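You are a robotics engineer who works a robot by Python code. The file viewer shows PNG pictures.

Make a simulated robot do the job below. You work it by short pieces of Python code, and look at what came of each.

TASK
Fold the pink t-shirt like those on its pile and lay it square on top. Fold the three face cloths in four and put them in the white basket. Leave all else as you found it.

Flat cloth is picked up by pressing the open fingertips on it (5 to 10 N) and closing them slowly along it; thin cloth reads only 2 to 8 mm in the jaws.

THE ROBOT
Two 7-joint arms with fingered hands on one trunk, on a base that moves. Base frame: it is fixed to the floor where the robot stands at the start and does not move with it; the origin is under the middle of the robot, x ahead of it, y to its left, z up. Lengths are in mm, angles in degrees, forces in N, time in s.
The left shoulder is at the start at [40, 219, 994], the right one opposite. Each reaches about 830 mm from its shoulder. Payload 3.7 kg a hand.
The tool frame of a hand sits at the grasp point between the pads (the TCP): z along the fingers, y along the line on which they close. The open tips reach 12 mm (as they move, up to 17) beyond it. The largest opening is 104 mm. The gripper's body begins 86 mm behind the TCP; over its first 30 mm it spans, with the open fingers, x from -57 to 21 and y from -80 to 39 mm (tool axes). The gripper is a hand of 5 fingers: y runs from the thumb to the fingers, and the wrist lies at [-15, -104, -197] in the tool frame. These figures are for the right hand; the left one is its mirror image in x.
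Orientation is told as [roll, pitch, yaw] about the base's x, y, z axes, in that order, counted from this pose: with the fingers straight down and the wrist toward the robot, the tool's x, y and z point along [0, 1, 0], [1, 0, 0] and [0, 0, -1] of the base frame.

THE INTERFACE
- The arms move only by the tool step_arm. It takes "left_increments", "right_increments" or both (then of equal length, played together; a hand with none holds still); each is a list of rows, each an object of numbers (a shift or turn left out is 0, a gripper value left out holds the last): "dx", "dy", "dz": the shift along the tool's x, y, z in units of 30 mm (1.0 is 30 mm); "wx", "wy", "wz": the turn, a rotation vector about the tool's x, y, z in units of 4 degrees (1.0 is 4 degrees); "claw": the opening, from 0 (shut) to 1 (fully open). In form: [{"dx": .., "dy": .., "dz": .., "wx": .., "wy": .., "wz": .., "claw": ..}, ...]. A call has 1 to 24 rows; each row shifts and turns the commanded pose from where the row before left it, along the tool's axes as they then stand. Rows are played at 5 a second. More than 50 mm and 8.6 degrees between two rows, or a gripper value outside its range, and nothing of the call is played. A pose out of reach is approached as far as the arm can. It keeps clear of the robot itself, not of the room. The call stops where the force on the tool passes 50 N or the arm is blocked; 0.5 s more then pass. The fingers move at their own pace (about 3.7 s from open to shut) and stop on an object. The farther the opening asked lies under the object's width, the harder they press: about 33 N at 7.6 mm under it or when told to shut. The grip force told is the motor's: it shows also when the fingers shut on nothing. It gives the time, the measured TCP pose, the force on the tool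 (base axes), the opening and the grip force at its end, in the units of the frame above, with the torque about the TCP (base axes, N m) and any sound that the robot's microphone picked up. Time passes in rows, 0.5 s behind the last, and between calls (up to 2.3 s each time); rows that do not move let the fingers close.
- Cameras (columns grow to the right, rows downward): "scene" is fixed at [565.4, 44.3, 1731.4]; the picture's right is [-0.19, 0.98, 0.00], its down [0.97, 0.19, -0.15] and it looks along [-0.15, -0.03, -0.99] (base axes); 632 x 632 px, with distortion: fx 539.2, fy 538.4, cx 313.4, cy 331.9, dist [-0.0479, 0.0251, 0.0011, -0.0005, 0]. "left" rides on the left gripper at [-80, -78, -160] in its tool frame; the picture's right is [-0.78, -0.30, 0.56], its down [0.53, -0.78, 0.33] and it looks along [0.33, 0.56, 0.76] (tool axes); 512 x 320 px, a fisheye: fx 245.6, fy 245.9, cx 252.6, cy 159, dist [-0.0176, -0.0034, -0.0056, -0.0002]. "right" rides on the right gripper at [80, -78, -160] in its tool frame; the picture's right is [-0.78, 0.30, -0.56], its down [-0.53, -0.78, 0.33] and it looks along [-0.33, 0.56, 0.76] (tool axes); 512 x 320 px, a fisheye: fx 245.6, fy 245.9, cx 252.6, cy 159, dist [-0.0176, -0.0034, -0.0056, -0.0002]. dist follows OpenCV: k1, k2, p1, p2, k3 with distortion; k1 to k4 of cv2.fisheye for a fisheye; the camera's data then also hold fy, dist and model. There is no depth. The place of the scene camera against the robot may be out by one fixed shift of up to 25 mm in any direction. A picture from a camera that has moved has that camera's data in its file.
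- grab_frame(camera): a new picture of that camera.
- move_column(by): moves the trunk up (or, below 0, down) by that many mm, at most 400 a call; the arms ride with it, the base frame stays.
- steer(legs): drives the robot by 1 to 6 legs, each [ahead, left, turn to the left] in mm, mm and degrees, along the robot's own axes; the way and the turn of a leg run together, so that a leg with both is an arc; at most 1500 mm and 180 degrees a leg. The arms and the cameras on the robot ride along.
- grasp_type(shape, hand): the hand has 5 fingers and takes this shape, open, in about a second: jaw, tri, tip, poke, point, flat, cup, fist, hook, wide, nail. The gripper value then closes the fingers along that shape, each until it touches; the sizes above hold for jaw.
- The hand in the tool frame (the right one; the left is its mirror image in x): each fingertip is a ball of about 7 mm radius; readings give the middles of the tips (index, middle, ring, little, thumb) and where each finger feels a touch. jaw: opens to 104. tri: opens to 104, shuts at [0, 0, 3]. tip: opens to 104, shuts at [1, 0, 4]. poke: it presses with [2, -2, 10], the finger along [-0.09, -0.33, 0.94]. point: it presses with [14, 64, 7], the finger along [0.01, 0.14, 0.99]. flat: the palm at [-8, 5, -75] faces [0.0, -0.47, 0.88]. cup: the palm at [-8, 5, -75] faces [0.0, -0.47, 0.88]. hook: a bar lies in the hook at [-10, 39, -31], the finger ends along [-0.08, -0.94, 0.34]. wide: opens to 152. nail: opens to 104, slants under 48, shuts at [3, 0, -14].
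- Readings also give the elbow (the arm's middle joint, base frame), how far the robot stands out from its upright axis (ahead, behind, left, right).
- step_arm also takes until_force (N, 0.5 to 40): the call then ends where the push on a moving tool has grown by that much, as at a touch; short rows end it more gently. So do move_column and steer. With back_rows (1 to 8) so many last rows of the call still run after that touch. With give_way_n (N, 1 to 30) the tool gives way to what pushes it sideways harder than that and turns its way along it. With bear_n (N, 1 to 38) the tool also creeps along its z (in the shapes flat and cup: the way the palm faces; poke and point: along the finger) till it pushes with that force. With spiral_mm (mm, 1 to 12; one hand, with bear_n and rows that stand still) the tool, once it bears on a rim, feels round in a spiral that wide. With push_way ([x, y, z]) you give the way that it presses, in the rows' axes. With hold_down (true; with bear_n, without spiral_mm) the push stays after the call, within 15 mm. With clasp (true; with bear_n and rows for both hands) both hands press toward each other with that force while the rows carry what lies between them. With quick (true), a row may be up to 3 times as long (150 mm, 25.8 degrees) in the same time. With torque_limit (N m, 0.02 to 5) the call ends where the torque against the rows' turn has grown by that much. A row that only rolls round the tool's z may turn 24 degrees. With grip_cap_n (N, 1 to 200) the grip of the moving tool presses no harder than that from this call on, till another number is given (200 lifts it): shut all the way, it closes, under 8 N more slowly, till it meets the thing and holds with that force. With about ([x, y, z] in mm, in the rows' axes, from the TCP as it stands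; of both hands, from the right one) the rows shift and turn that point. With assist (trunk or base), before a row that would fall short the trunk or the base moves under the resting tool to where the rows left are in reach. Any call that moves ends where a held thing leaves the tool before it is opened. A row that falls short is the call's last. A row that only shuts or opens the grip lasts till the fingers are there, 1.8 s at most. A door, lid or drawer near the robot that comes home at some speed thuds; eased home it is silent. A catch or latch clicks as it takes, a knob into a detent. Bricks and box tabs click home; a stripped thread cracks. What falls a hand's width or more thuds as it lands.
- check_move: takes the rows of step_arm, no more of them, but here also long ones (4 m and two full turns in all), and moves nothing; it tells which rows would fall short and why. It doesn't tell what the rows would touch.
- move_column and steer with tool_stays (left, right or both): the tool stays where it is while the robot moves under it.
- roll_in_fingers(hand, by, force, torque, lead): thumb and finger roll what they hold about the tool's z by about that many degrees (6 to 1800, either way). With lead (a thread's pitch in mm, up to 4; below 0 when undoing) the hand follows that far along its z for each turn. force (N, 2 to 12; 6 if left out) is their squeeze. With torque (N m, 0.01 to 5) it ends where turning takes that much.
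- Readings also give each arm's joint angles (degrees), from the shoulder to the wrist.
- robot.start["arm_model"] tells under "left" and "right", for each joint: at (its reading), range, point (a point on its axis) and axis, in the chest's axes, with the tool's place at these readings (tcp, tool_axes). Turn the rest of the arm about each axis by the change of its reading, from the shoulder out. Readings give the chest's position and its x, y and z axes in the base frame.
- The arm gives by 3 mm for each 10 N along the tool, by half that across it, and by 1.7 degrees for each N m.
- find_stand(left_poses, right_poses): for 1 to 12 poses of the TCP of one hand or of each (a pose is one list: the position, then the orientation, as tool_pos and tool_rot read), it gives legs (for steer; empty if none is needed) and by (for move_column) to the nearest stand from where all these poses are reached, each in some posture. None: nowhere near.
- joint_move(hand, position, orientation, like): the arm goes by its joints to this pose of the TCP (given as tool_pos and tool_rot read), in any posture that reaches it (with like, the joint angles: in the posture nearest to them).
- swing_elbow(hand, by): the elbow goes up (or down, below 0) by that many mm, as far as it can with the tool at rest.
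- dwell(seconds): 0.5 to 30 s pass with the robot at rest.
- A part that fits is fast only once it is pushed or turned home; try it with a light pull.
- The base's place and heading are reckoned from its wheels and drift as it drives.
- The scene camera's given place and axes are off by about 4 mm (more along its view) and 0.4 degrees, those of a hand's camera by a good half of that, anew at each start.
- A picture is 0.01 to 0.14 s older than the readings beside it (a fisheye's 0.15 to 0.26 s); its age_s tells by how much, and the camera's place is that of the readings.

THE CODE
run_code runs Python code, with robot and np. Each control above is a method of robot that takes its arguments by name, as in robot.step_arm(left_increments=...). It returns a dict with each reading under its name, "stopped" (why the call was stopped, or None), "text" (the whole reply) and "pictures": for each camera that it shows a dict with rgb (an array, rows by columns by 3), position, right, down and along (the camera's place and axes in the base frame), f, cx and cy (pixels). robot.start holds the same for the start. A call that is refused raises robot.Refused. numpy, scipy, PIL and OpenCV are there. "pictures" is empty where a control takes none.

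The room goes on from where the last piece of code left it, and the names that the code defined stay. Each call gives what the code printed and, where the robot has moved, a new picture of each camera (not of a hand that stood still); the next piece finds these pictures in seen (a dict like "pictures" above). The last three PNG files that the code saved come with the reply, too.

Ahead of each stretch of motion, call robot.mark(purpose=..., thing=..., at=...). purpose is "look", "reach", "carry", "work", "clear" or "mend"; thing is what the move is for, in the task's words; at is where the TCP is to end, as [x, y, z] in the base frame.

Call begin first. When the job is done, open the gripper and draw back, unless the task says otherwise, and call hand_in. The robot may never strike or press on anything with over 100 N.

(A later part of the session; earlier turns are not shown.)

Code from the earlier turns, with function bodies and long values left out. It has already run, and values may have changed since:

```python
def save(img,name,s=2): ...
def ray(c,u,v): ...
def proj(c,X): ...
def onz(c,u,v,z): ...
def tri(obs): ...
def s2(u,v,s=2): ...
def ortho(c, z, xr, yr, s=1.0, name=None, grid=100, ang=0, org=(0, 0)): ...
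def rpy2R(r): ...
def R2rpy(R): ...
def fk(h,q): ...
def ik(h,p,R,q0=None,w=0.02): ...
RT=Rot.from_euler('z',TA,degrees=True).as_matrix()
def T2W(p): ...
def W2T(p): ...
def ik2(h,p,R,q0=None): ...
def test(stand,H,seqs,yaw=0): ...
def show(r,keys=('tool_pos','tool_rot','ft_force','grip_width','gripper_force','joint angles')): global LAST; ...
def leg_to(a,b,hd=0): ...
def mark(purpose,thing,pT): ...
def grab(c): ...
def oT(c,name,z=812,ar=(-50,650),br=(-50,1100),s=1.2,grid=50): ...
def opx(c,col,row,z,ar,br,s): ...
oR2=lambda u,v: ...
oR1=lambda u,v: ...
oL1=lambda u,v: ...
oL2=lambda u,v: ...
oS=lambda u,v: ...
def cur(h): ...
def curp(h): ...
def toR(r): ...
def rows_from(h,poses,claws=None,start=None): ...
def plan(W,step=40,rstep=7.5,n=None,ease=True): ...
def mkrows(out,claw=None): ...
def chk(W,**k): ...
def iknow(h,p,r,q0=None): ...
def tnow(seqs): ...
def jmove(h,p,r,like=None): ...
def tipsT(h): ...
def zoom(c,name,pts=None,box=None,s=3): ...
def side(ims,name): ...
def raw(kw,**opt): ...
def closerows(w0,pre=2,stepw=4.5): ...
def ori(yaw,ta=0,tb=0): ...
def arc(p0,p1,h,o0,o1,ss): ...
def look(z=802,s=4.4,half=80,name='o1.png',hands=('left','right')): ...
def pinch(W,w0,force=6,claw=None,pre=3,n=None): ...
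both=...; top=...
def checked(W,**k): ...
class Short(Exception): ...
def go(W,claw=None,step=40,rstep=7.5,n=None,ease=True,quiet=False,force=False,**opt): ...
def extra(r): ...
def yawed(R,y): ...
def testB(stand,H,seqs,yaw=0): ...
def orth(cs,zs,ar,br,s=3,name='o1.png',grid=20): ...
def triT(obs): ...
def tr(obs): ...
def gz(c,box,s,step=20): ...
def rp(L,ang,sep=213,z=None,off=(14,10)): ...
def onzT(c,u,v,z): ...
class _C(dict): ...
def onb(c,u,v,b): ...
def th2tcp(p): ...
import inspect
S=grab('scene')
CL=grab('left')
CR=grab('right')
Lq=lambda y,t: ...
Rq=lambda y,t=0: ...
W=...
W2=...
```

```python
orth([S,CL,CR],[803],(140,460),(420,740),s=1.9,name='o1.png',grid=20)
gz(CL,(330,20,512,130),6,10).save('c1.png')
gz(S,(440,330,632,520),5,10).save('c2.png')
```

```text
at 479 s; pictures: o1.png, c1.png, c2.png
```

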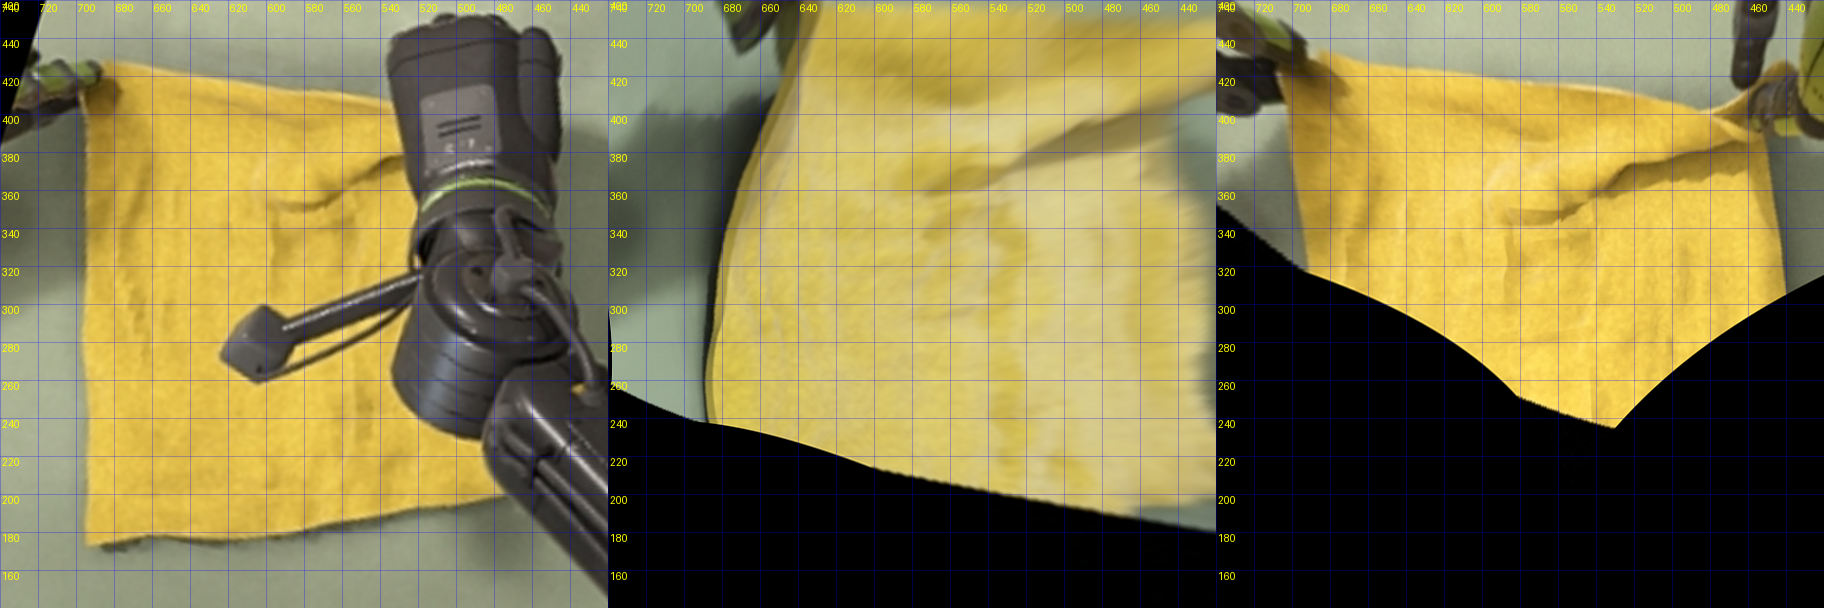

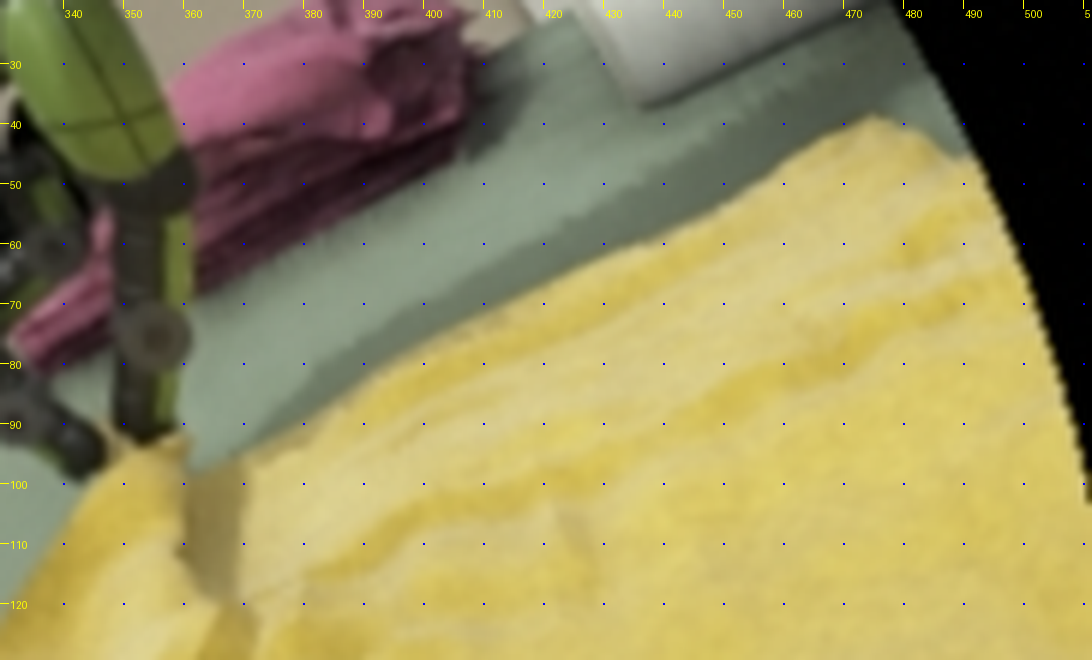

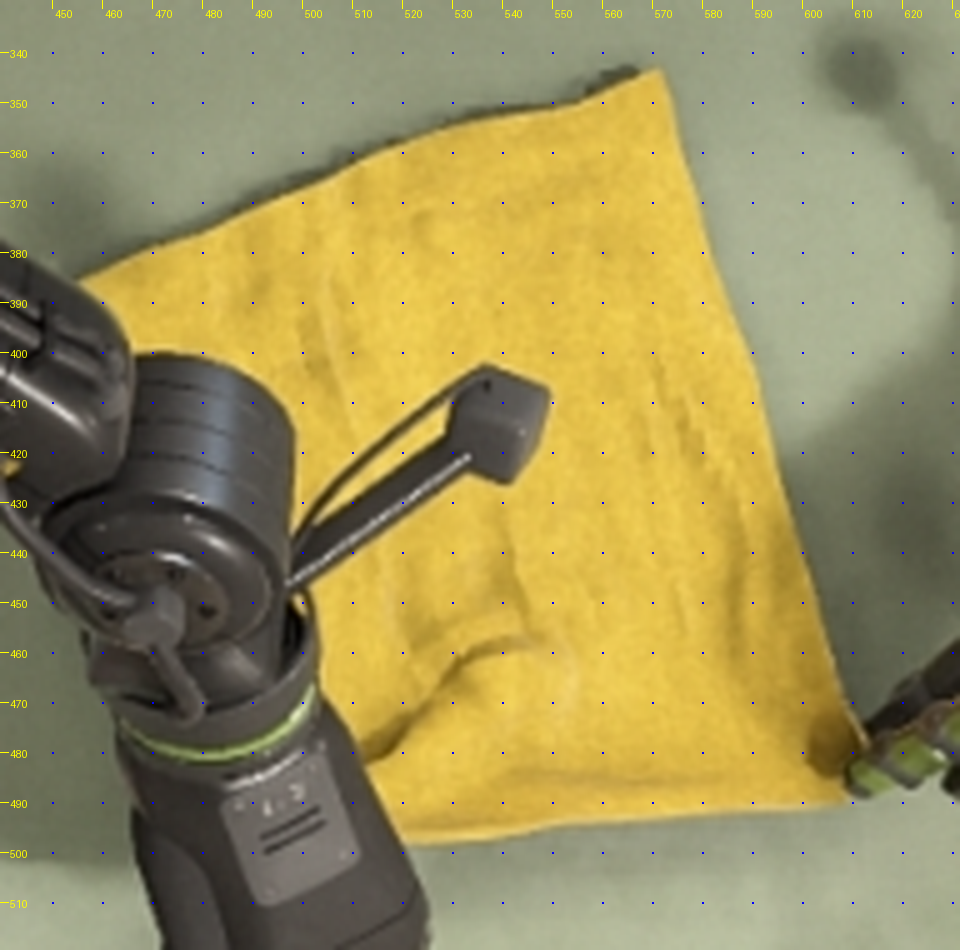

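```python
W3={'left':[((366,683,860),Lq(-53,42)),((297,684,912),Lq(-50,42)),((245,685,893),Lq(-47,42)),((203,685,853),Lq(-45,42))],
    'right':[((362,462,852),Rq(11,13)),((312,460,902),Rq(9,14)),((263,457,884),Rq(8,12)),((219,455,845),Rq(7,10))]}
mark('work','yellow face cloth',(198,686,828))
go(W3,step=18,rstep=5)
both('c1.png'); top(z=806,ar=(100,450),br=(380,780),s=2.6)
```

```text
t 482.2 stopped: None
  left T [202.2 685.9 854.4] [ -0.8 -42.  -44.3] F [ 0.3 -0.7 -0.3] w 0.0 g 11.9 q [ 12.  50. -39. 111.  68.  -8. -21.]
  right T [218.7 456.3 846.6] [ 0.2 -9.7  6.9] F [-0.  -0.1  0. ] w 8.5 g 12.5 q [ 63.  43. -86. 117.  20. -70.  77.]
  base T [-271.1  573.1] -0.9 H 1166.9
at 482 s; pictures: scene, right, left, c1.png, o1.png
```

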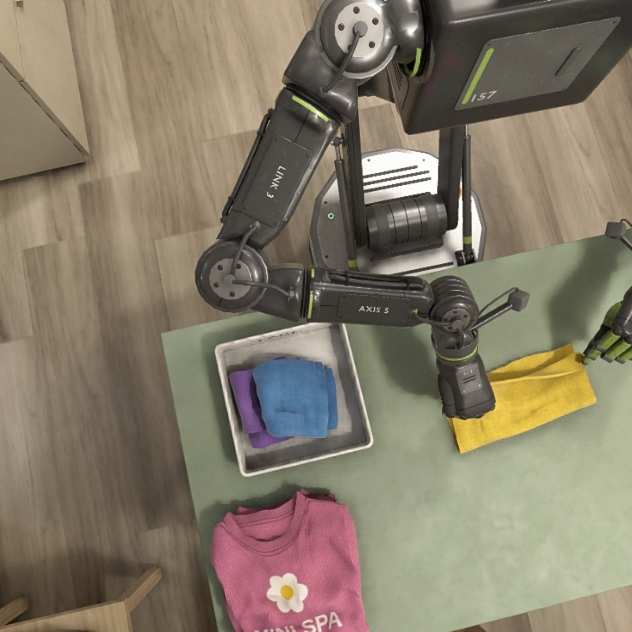

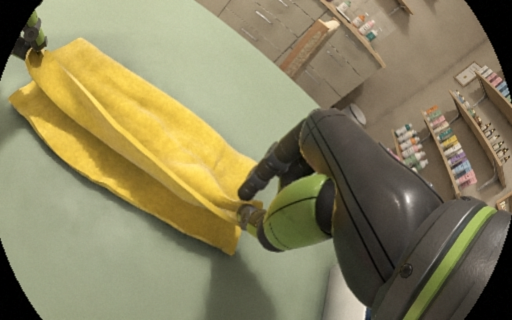

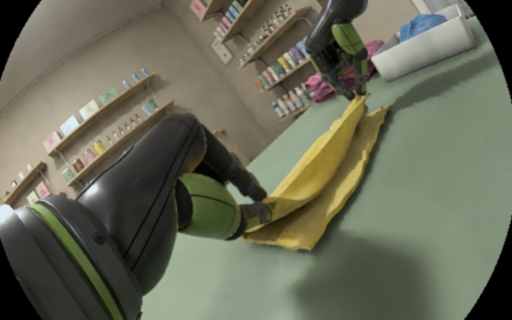

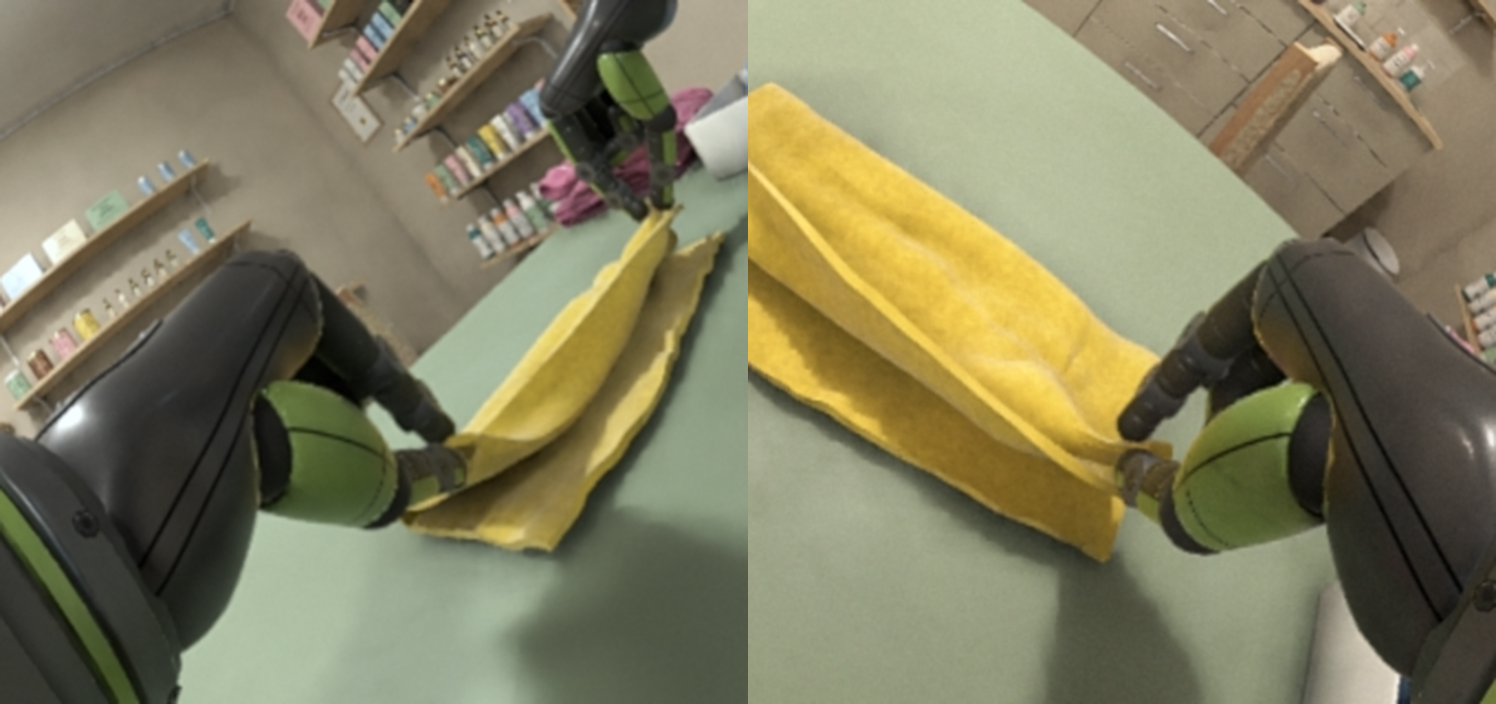

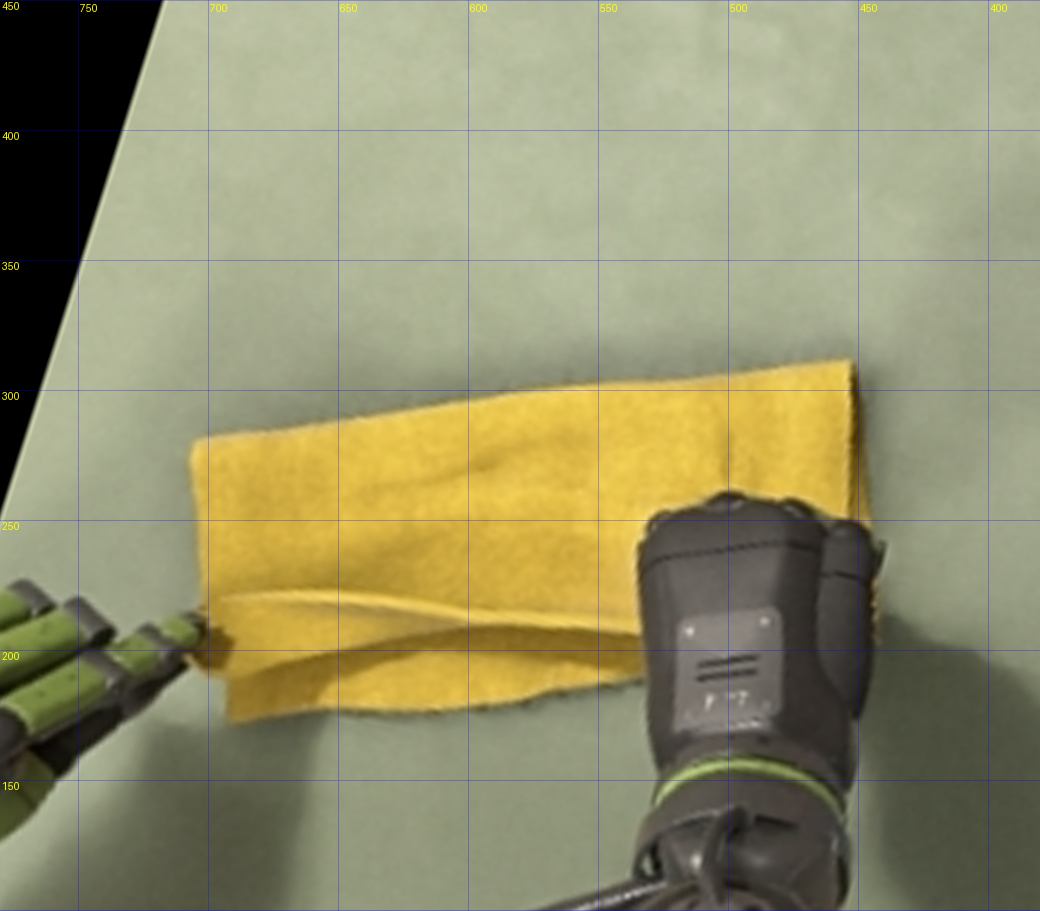

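```python
def ona(c,u,v,a0):
    o=W2T(c['position']); d=ray(c,u,v); d=np.array(d[1] if isinstance(d,tuple) else d,float); d=RT.T@d
    return (o+d*(a0-o[0])/d[0]).round(1)
gz(CR,(0,20,280,270),4.5,10).save('c1.png')
gz(CL,(230,70,420,260),5.5,10).save('c2.png')
print(W2T(CR['position']),W2T(CL['position']))
for uv,a0 in [((116,123),203),((150,155),201),((184.5,186),198)]: print('R',ona(CR,*uv,a0))
for uv,a0 in [((296,168),222),((333,132),215)]: print('L',ona(CL,*uv,a0))
```

```text
[105.83551096 521.98228382 991.9       ] [ 28.76371843 744.9670788  921.7       ]
R [203.  572.2 845. ]
R [201.  537.5 844.8]
R [198.  504.9 845.6]
L [222.  623.9 842. ]
L [215.  561.5 839.9]
at 482 s; pictures: c1.png, c2.png
```

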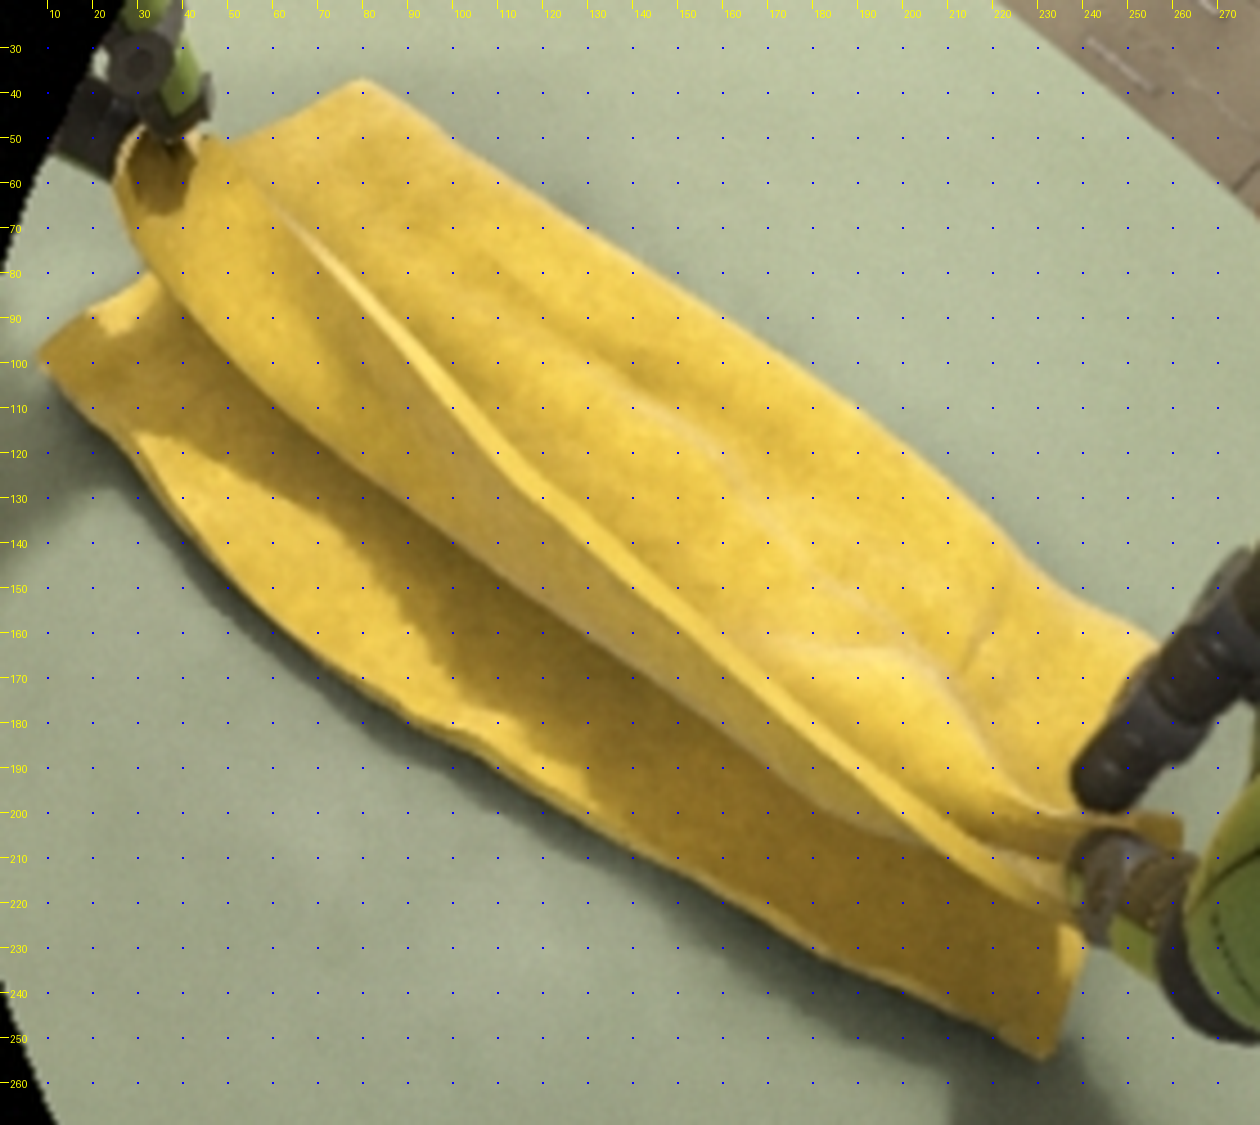

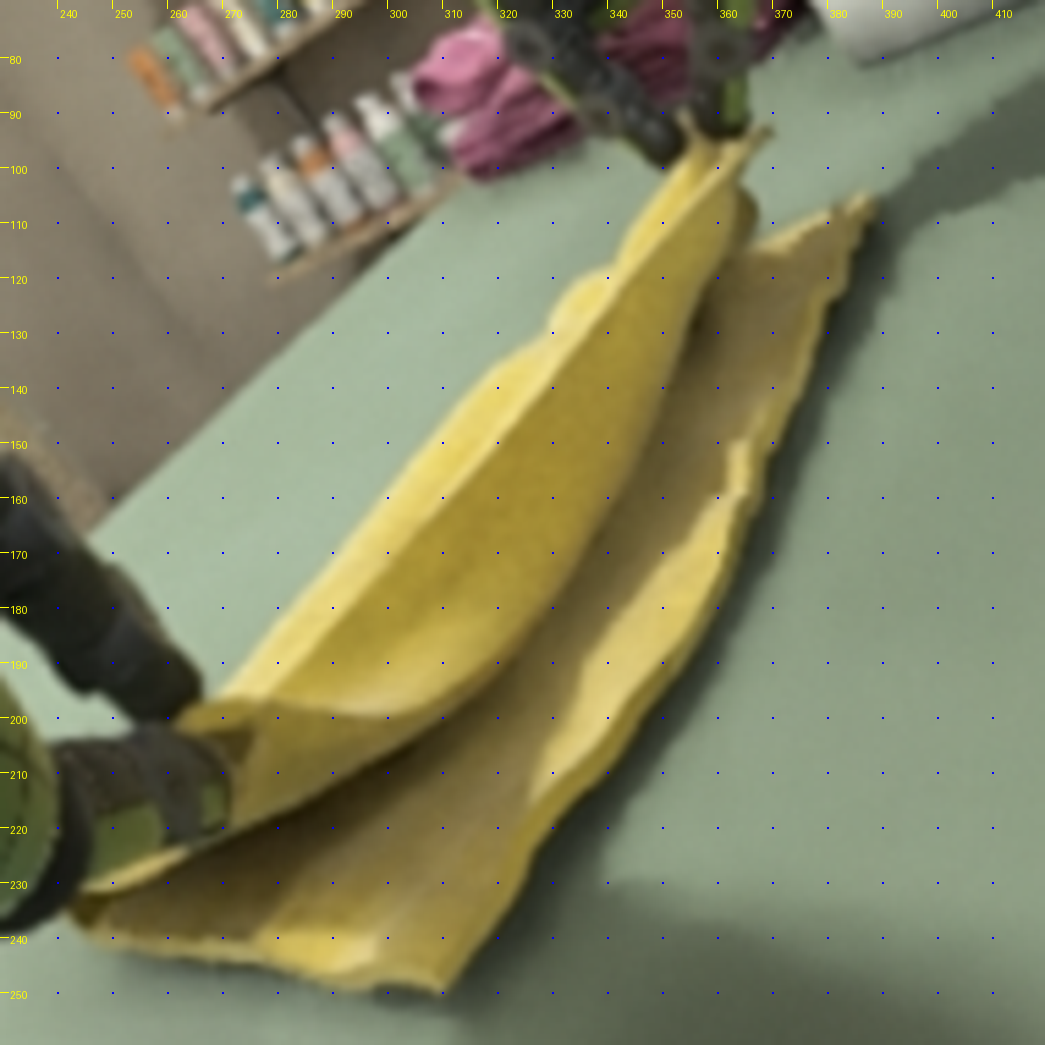

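```python
mark('work','yellow face cloth',(190,687,836))
go({'left':[((190,687,836),Lq(-43,42))],'right':[((207,454,826),Rq(7,8))]},n=3,quiet=True)
mark('clear','yellow face cloth',(150,760,890))
go({'left':[((187,690,838),Lq(-43,42)),((176,704,845),Lq(-43,42)),((150,760,890),Lq(-43,40))],
    'right':[((206,453,828),Rq(7,8)),((203,448,840),Rq(7,8)),((205,430,895),Rq(20,5))]},claw=30,n=9,ease=False,quiet=True) if False else None
raw({'left_increments':[{'claw':22/104},{'claw':22/104}],'right_increments':[{'claw':26/104},{'claw':26/104}]})
go({'left':[((177,703,843),Lq(-43,42)),((150,760,890),Lq(-43,40))],
    'right':[((204,448,842),Rq(7,8)),((205,440,895),Rq(25,5))]},claw={'left':30,'right':45},step=16)
both('c1.png'); top(z=806,ar=(100,450),br=(380,780),s=2.6)
```

```text
t 485.3 stopped: None
  left T [190.2 686.5 835.2] [  0.3 -41.7 -43.3] F [ 0.7 -0.2 -0.2] w 22.2 g 0.0 q [  6.  47. -35. 112.  62.  -8. -21.]
  right T [207.1 453.4 825.6] [-0.1 -8.   6.9] F [-0.1 -0.2  0.3] w 25.0 g 0.1 q [ 60.  43. -87. 116.  19. -69.  77.]
  base T [-271.1  573.1] -0.9 H 1166.9
t 487.4 stopped: None
  left T [150.2 760.3 889.6] [ -0.3 -40.4 -42.7] F [ 0.6 -0.5 -0.1] w 27.9 g 0.1 q [  1.  73. -34. 123.  70.   4. -13.]
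  right T [204.9 440.5 894.7] [ 0.  -5.  25.2] F [ 0.2 -0.3  0.3] w 42.5 g 0.0 q [ 73.  52. -86. 119.  44. -57.  52.]
  base T [-271.1  573.1] -0.9 H 1166.6
at 487 s; pictures: scene, right, left, c1.png, o1.png
```

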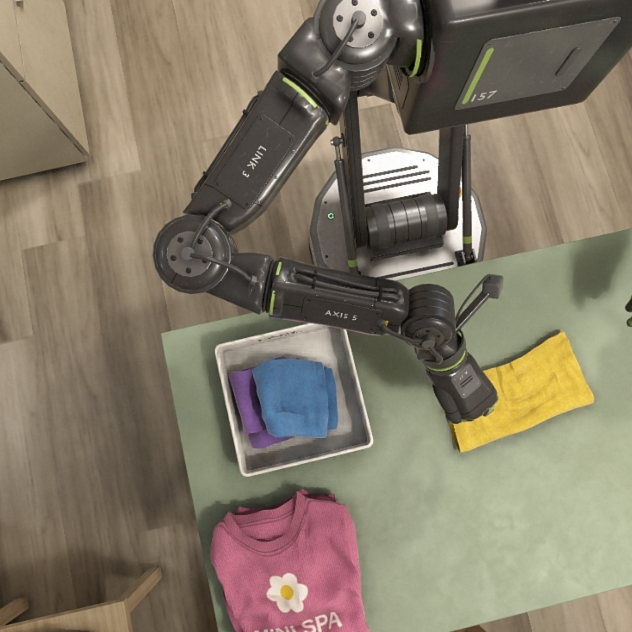

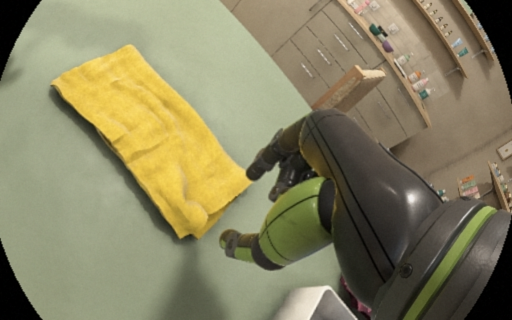

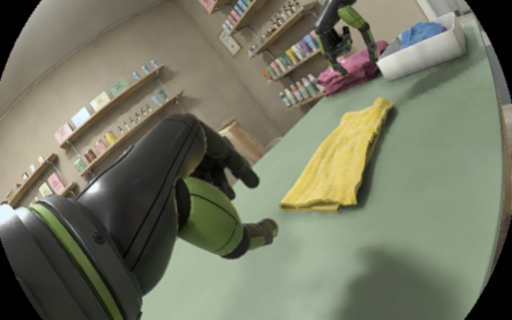

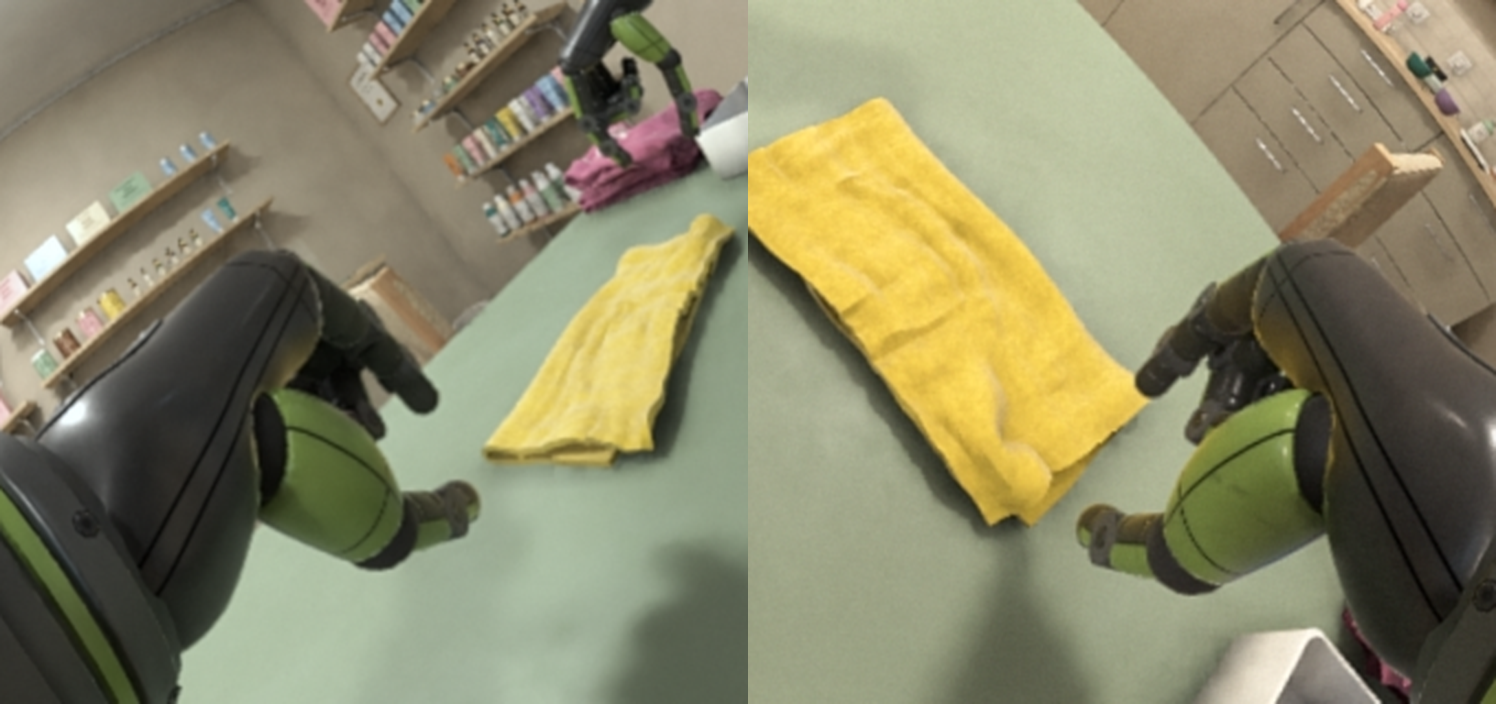

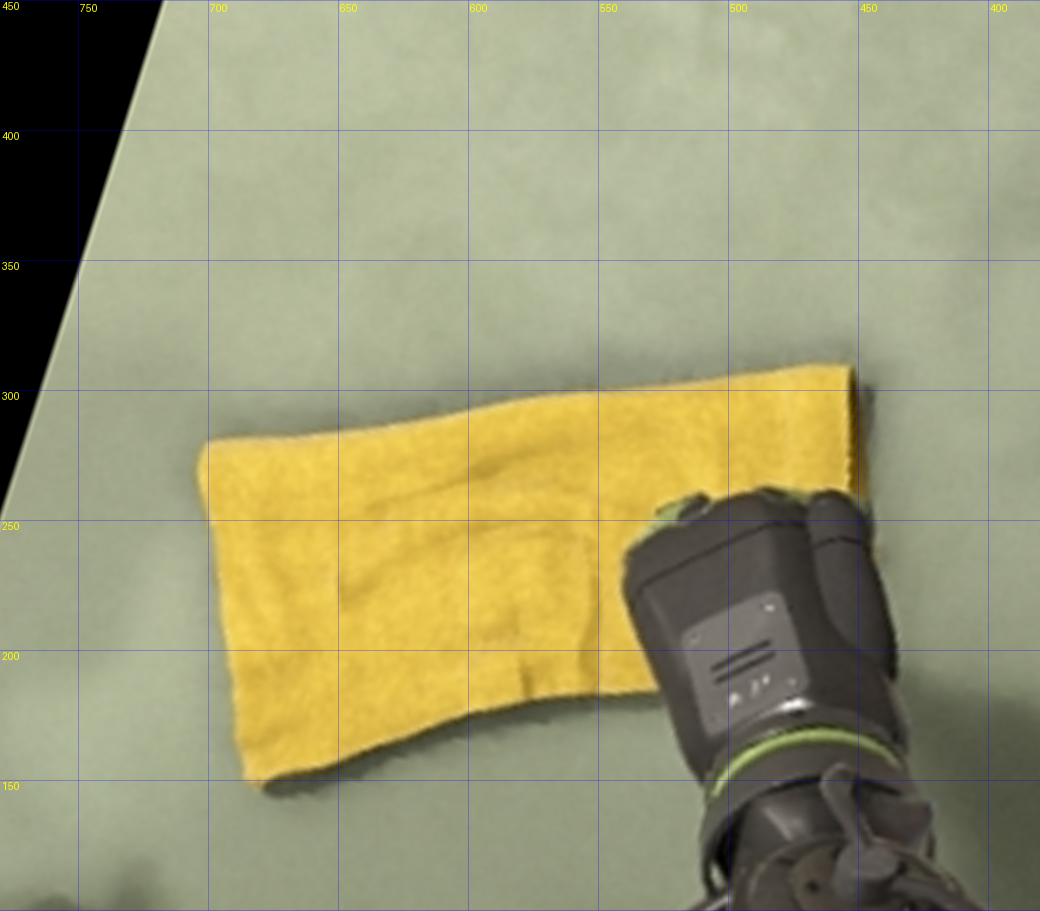

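```python
orth([CR],[807],(120,330),(400,730),s=4,name='o1.png',grid=20)
gz(CL,(270,85,410,225),7,10).save('c2.png')
```

```text
at 487 s; pictures: o1.png, c2.png
```

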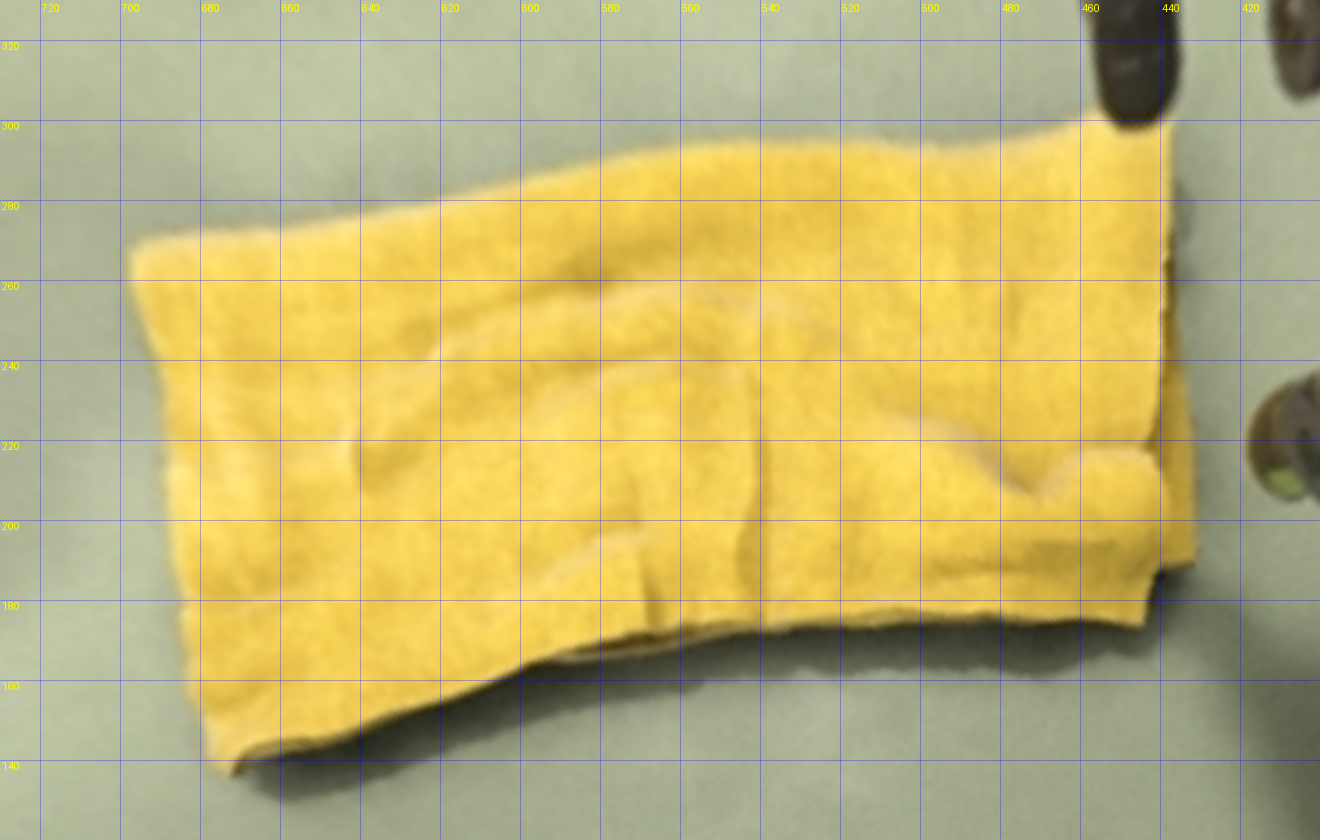

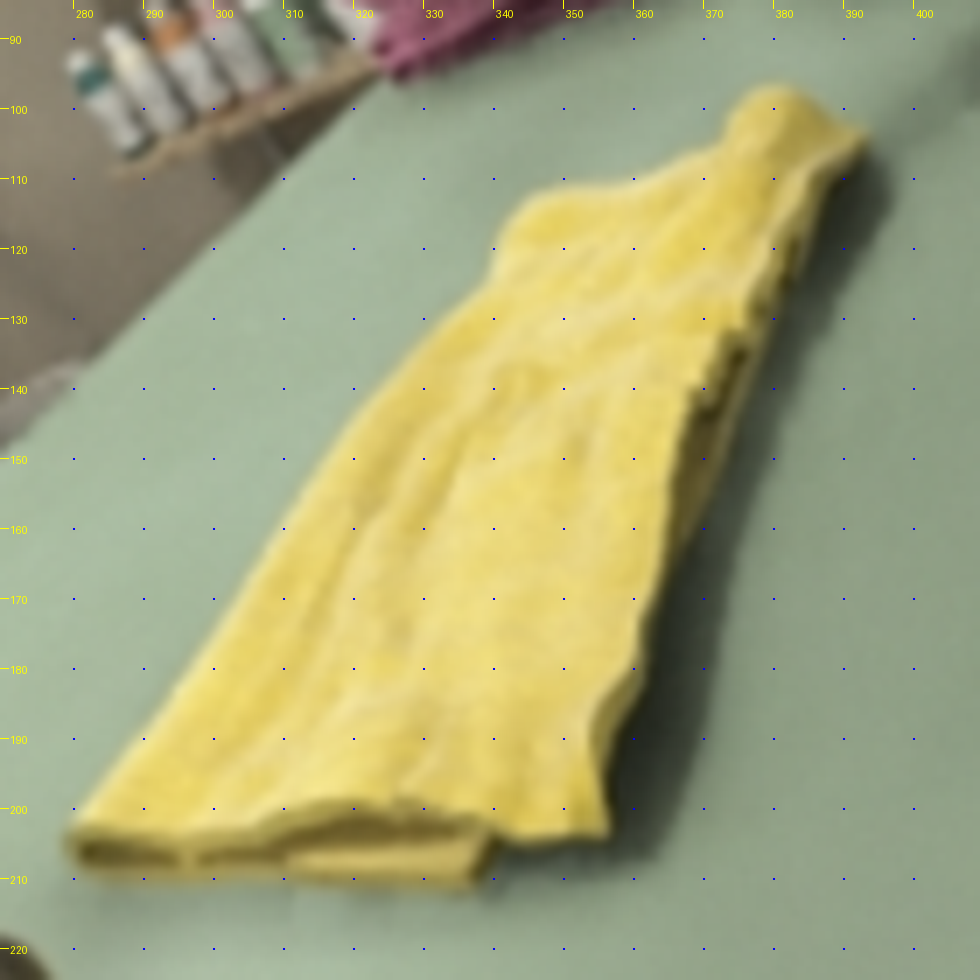

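```python
mark('reach','yellow face cloth',(233,570,824))
go({'right':[((222,520,885),Rq(68,2)),((233,570,850),Rq(95)),((233,570,824),Rq(97))]},claw=59,step=30)
look(z=808,s=3.2,half=150,hands=('right',))
```

```text
t 490.6 stopped: None
  left T [150.3 760.8 889.3] [ -0.3 -40.4 -42.7] F [ 0.6 -0.4 -0.3] w 27.9 g 0.0 q [  0.  73. -33. 123.  71.   4. -13.]
  right T [233.7 569.8 823.8] [ 0.1  0.2 96.8] F [0.3 0.1 0.4] w 57.2 g 0.0 q [ 72.  20. -87.  69. 106. -58. -59.]
  base T [-271.1  573.1] -0.9 H 1166.2
at 491 s; pictures: scene, right, o1.png
```

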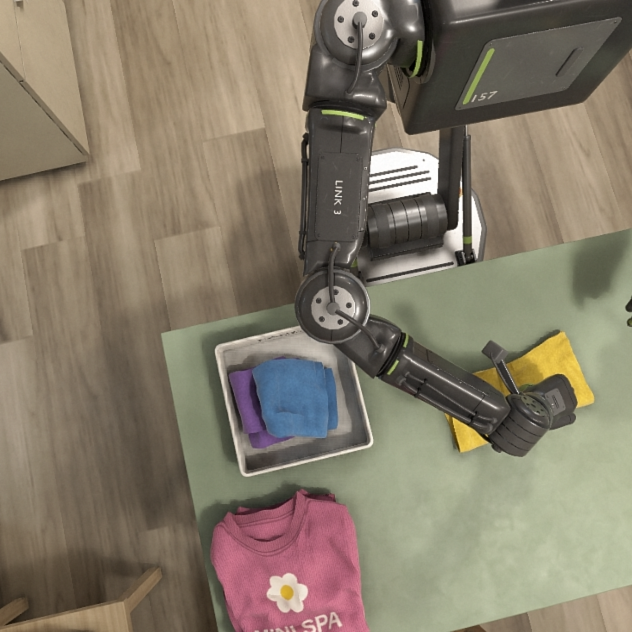

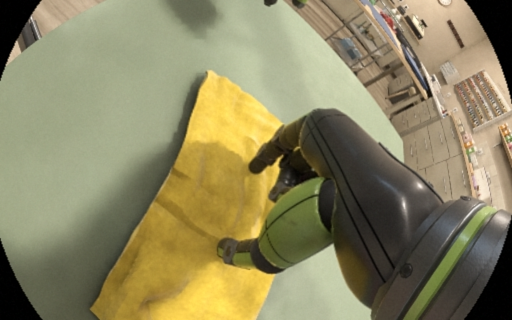

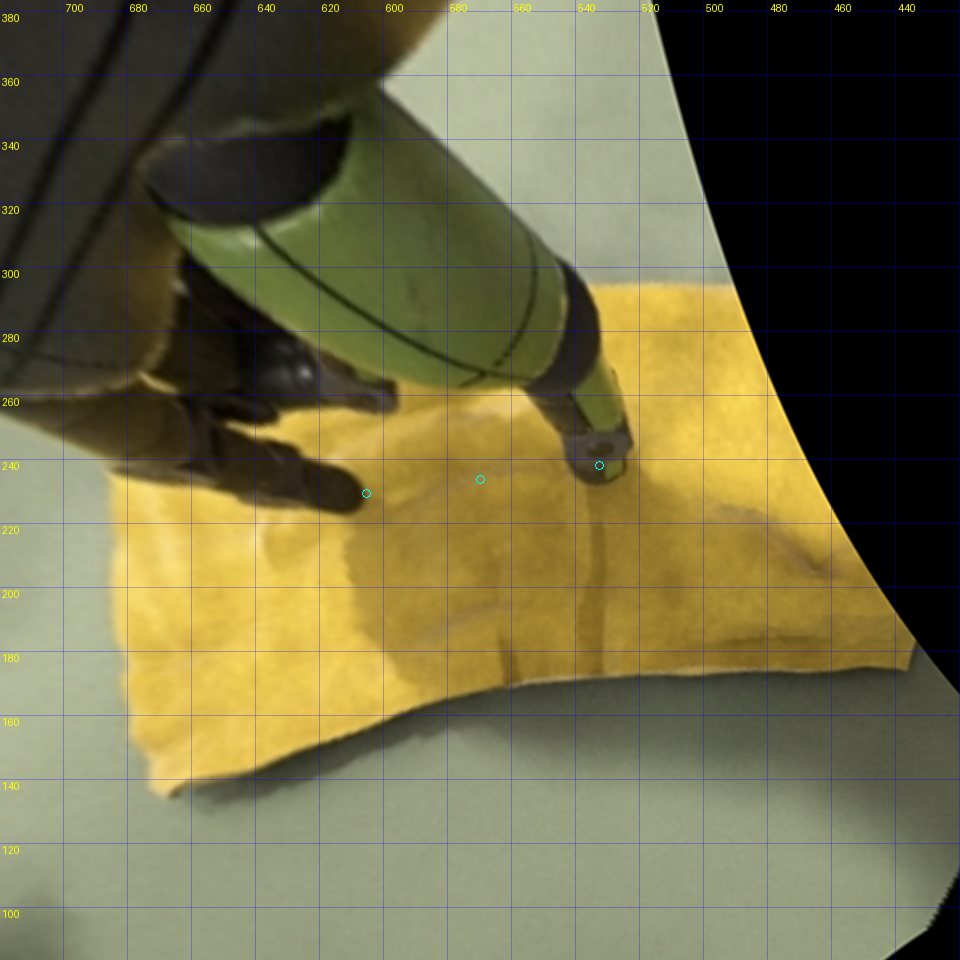

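```python
mark('reach','yellow face cloth',(233,566,810))
go({'right':[((233.5,566,818),Rq(97))]},n=1,quiet=True)
r=raw({'right_increments':closerows(58,pre=3,stepw=4.5)},bear_n=8)
both('c1.png')
```

```text
t 495.9 stopped: None
  left T [149.9 760.7 889.6] [ -0.3 -40.5 -42.7] F [ 0.5 -0.2 -0.3] w 27.9 g 0.1 q [  1.  73. -33. 123.  71.   4. -13.]
  right T [234.2 566.1 810.5] [-0.3 -0.1 97.1] F [-0.6 -1.2  8.3] w 17.3 g 11.8 q [ 70.  20. -86.  67. 106. -58. -61.]
  base T [-271.1  573.2] -0.9 H 1166.3
at 496 s; pictures: scene, right, c1.png
```

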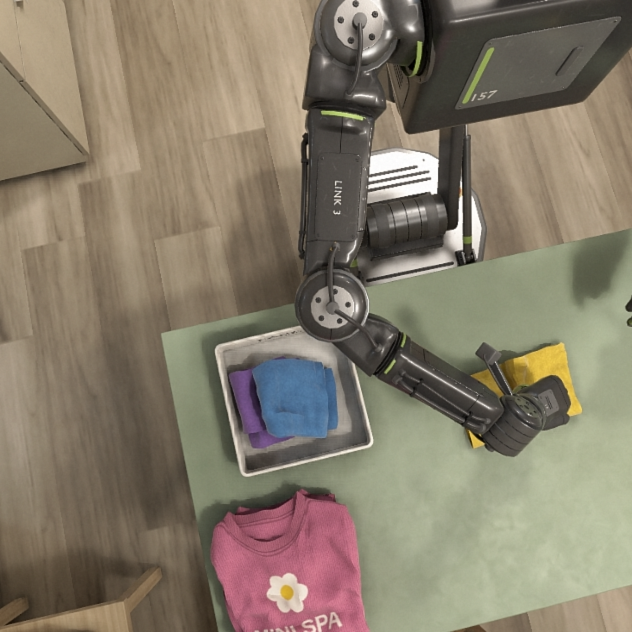

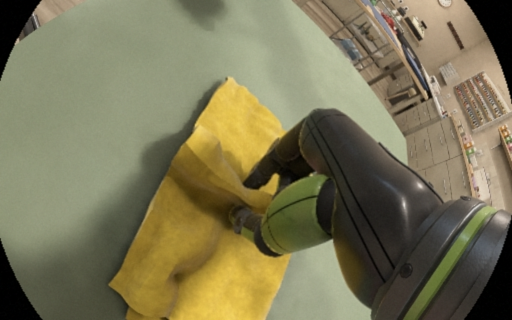

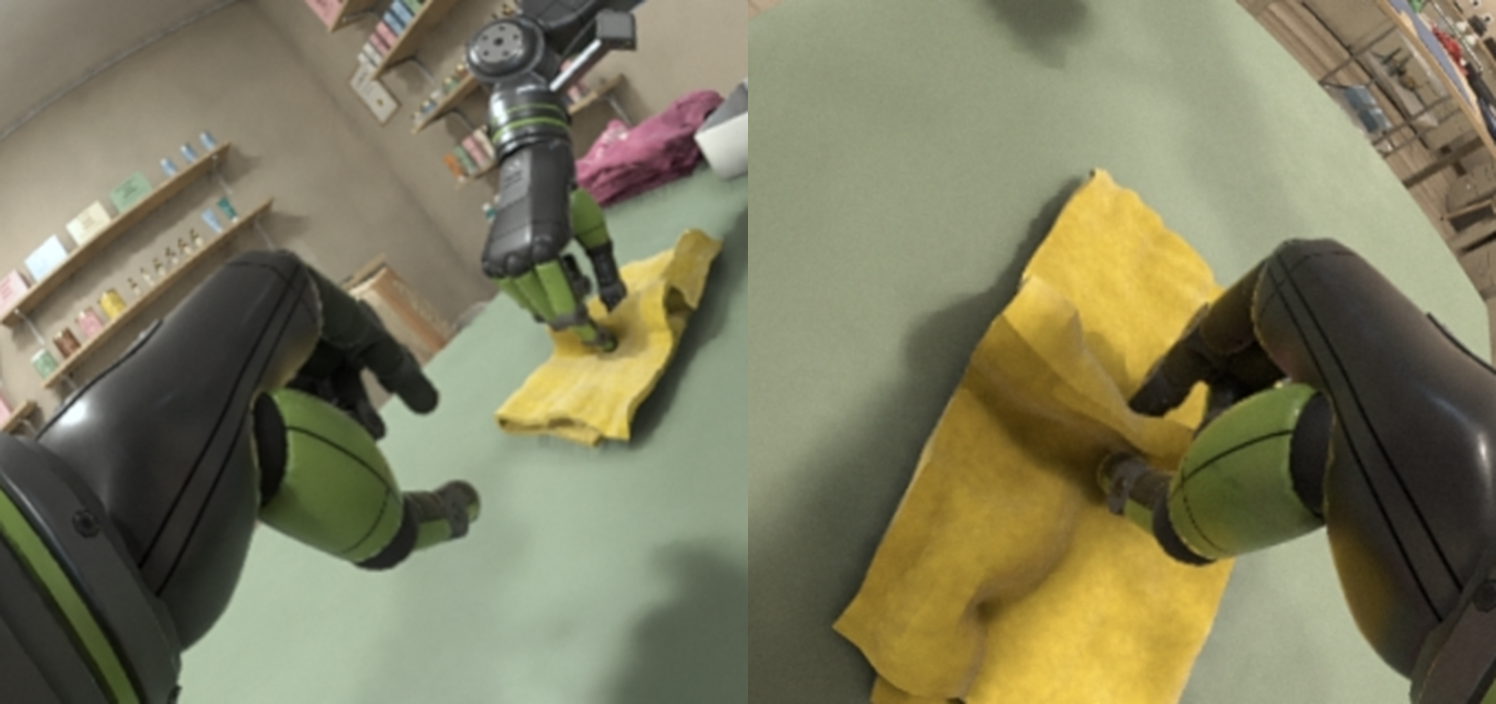

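```python
mark('work','yellow face cloth',(225,555,955))
go({'right':[((234,566,850),Rq(97)),((232,563,910),Rq(96)),((225,555,955),Rq(94))]},step=12)
both('c1.png')
gz(CL,(230,20,430,200),5,10).save('c2.png')
```

```text
t 499.2 stopped: None
  left T [150.2 760.8 889.4] [ -0.3 -40.4 -42.7] F [ 0.5 -0.3 -0.3] w 27.9 g 0.1 q [  0.  73. -33. 123.  71.   4. -14.]
  right T [224.7 554.4 950.9] [ 0.4  0.3 94. ] F [ 0.2 -0.2 -0.1] w 16.4 g 11.4 q [ 83.  26. -82.  81. 108. -66. -45.]
  base T [-271.1  573.2] -0.9 H 1165.2
at 500 s; pictures: scene, right, c1.png, c2.png
```

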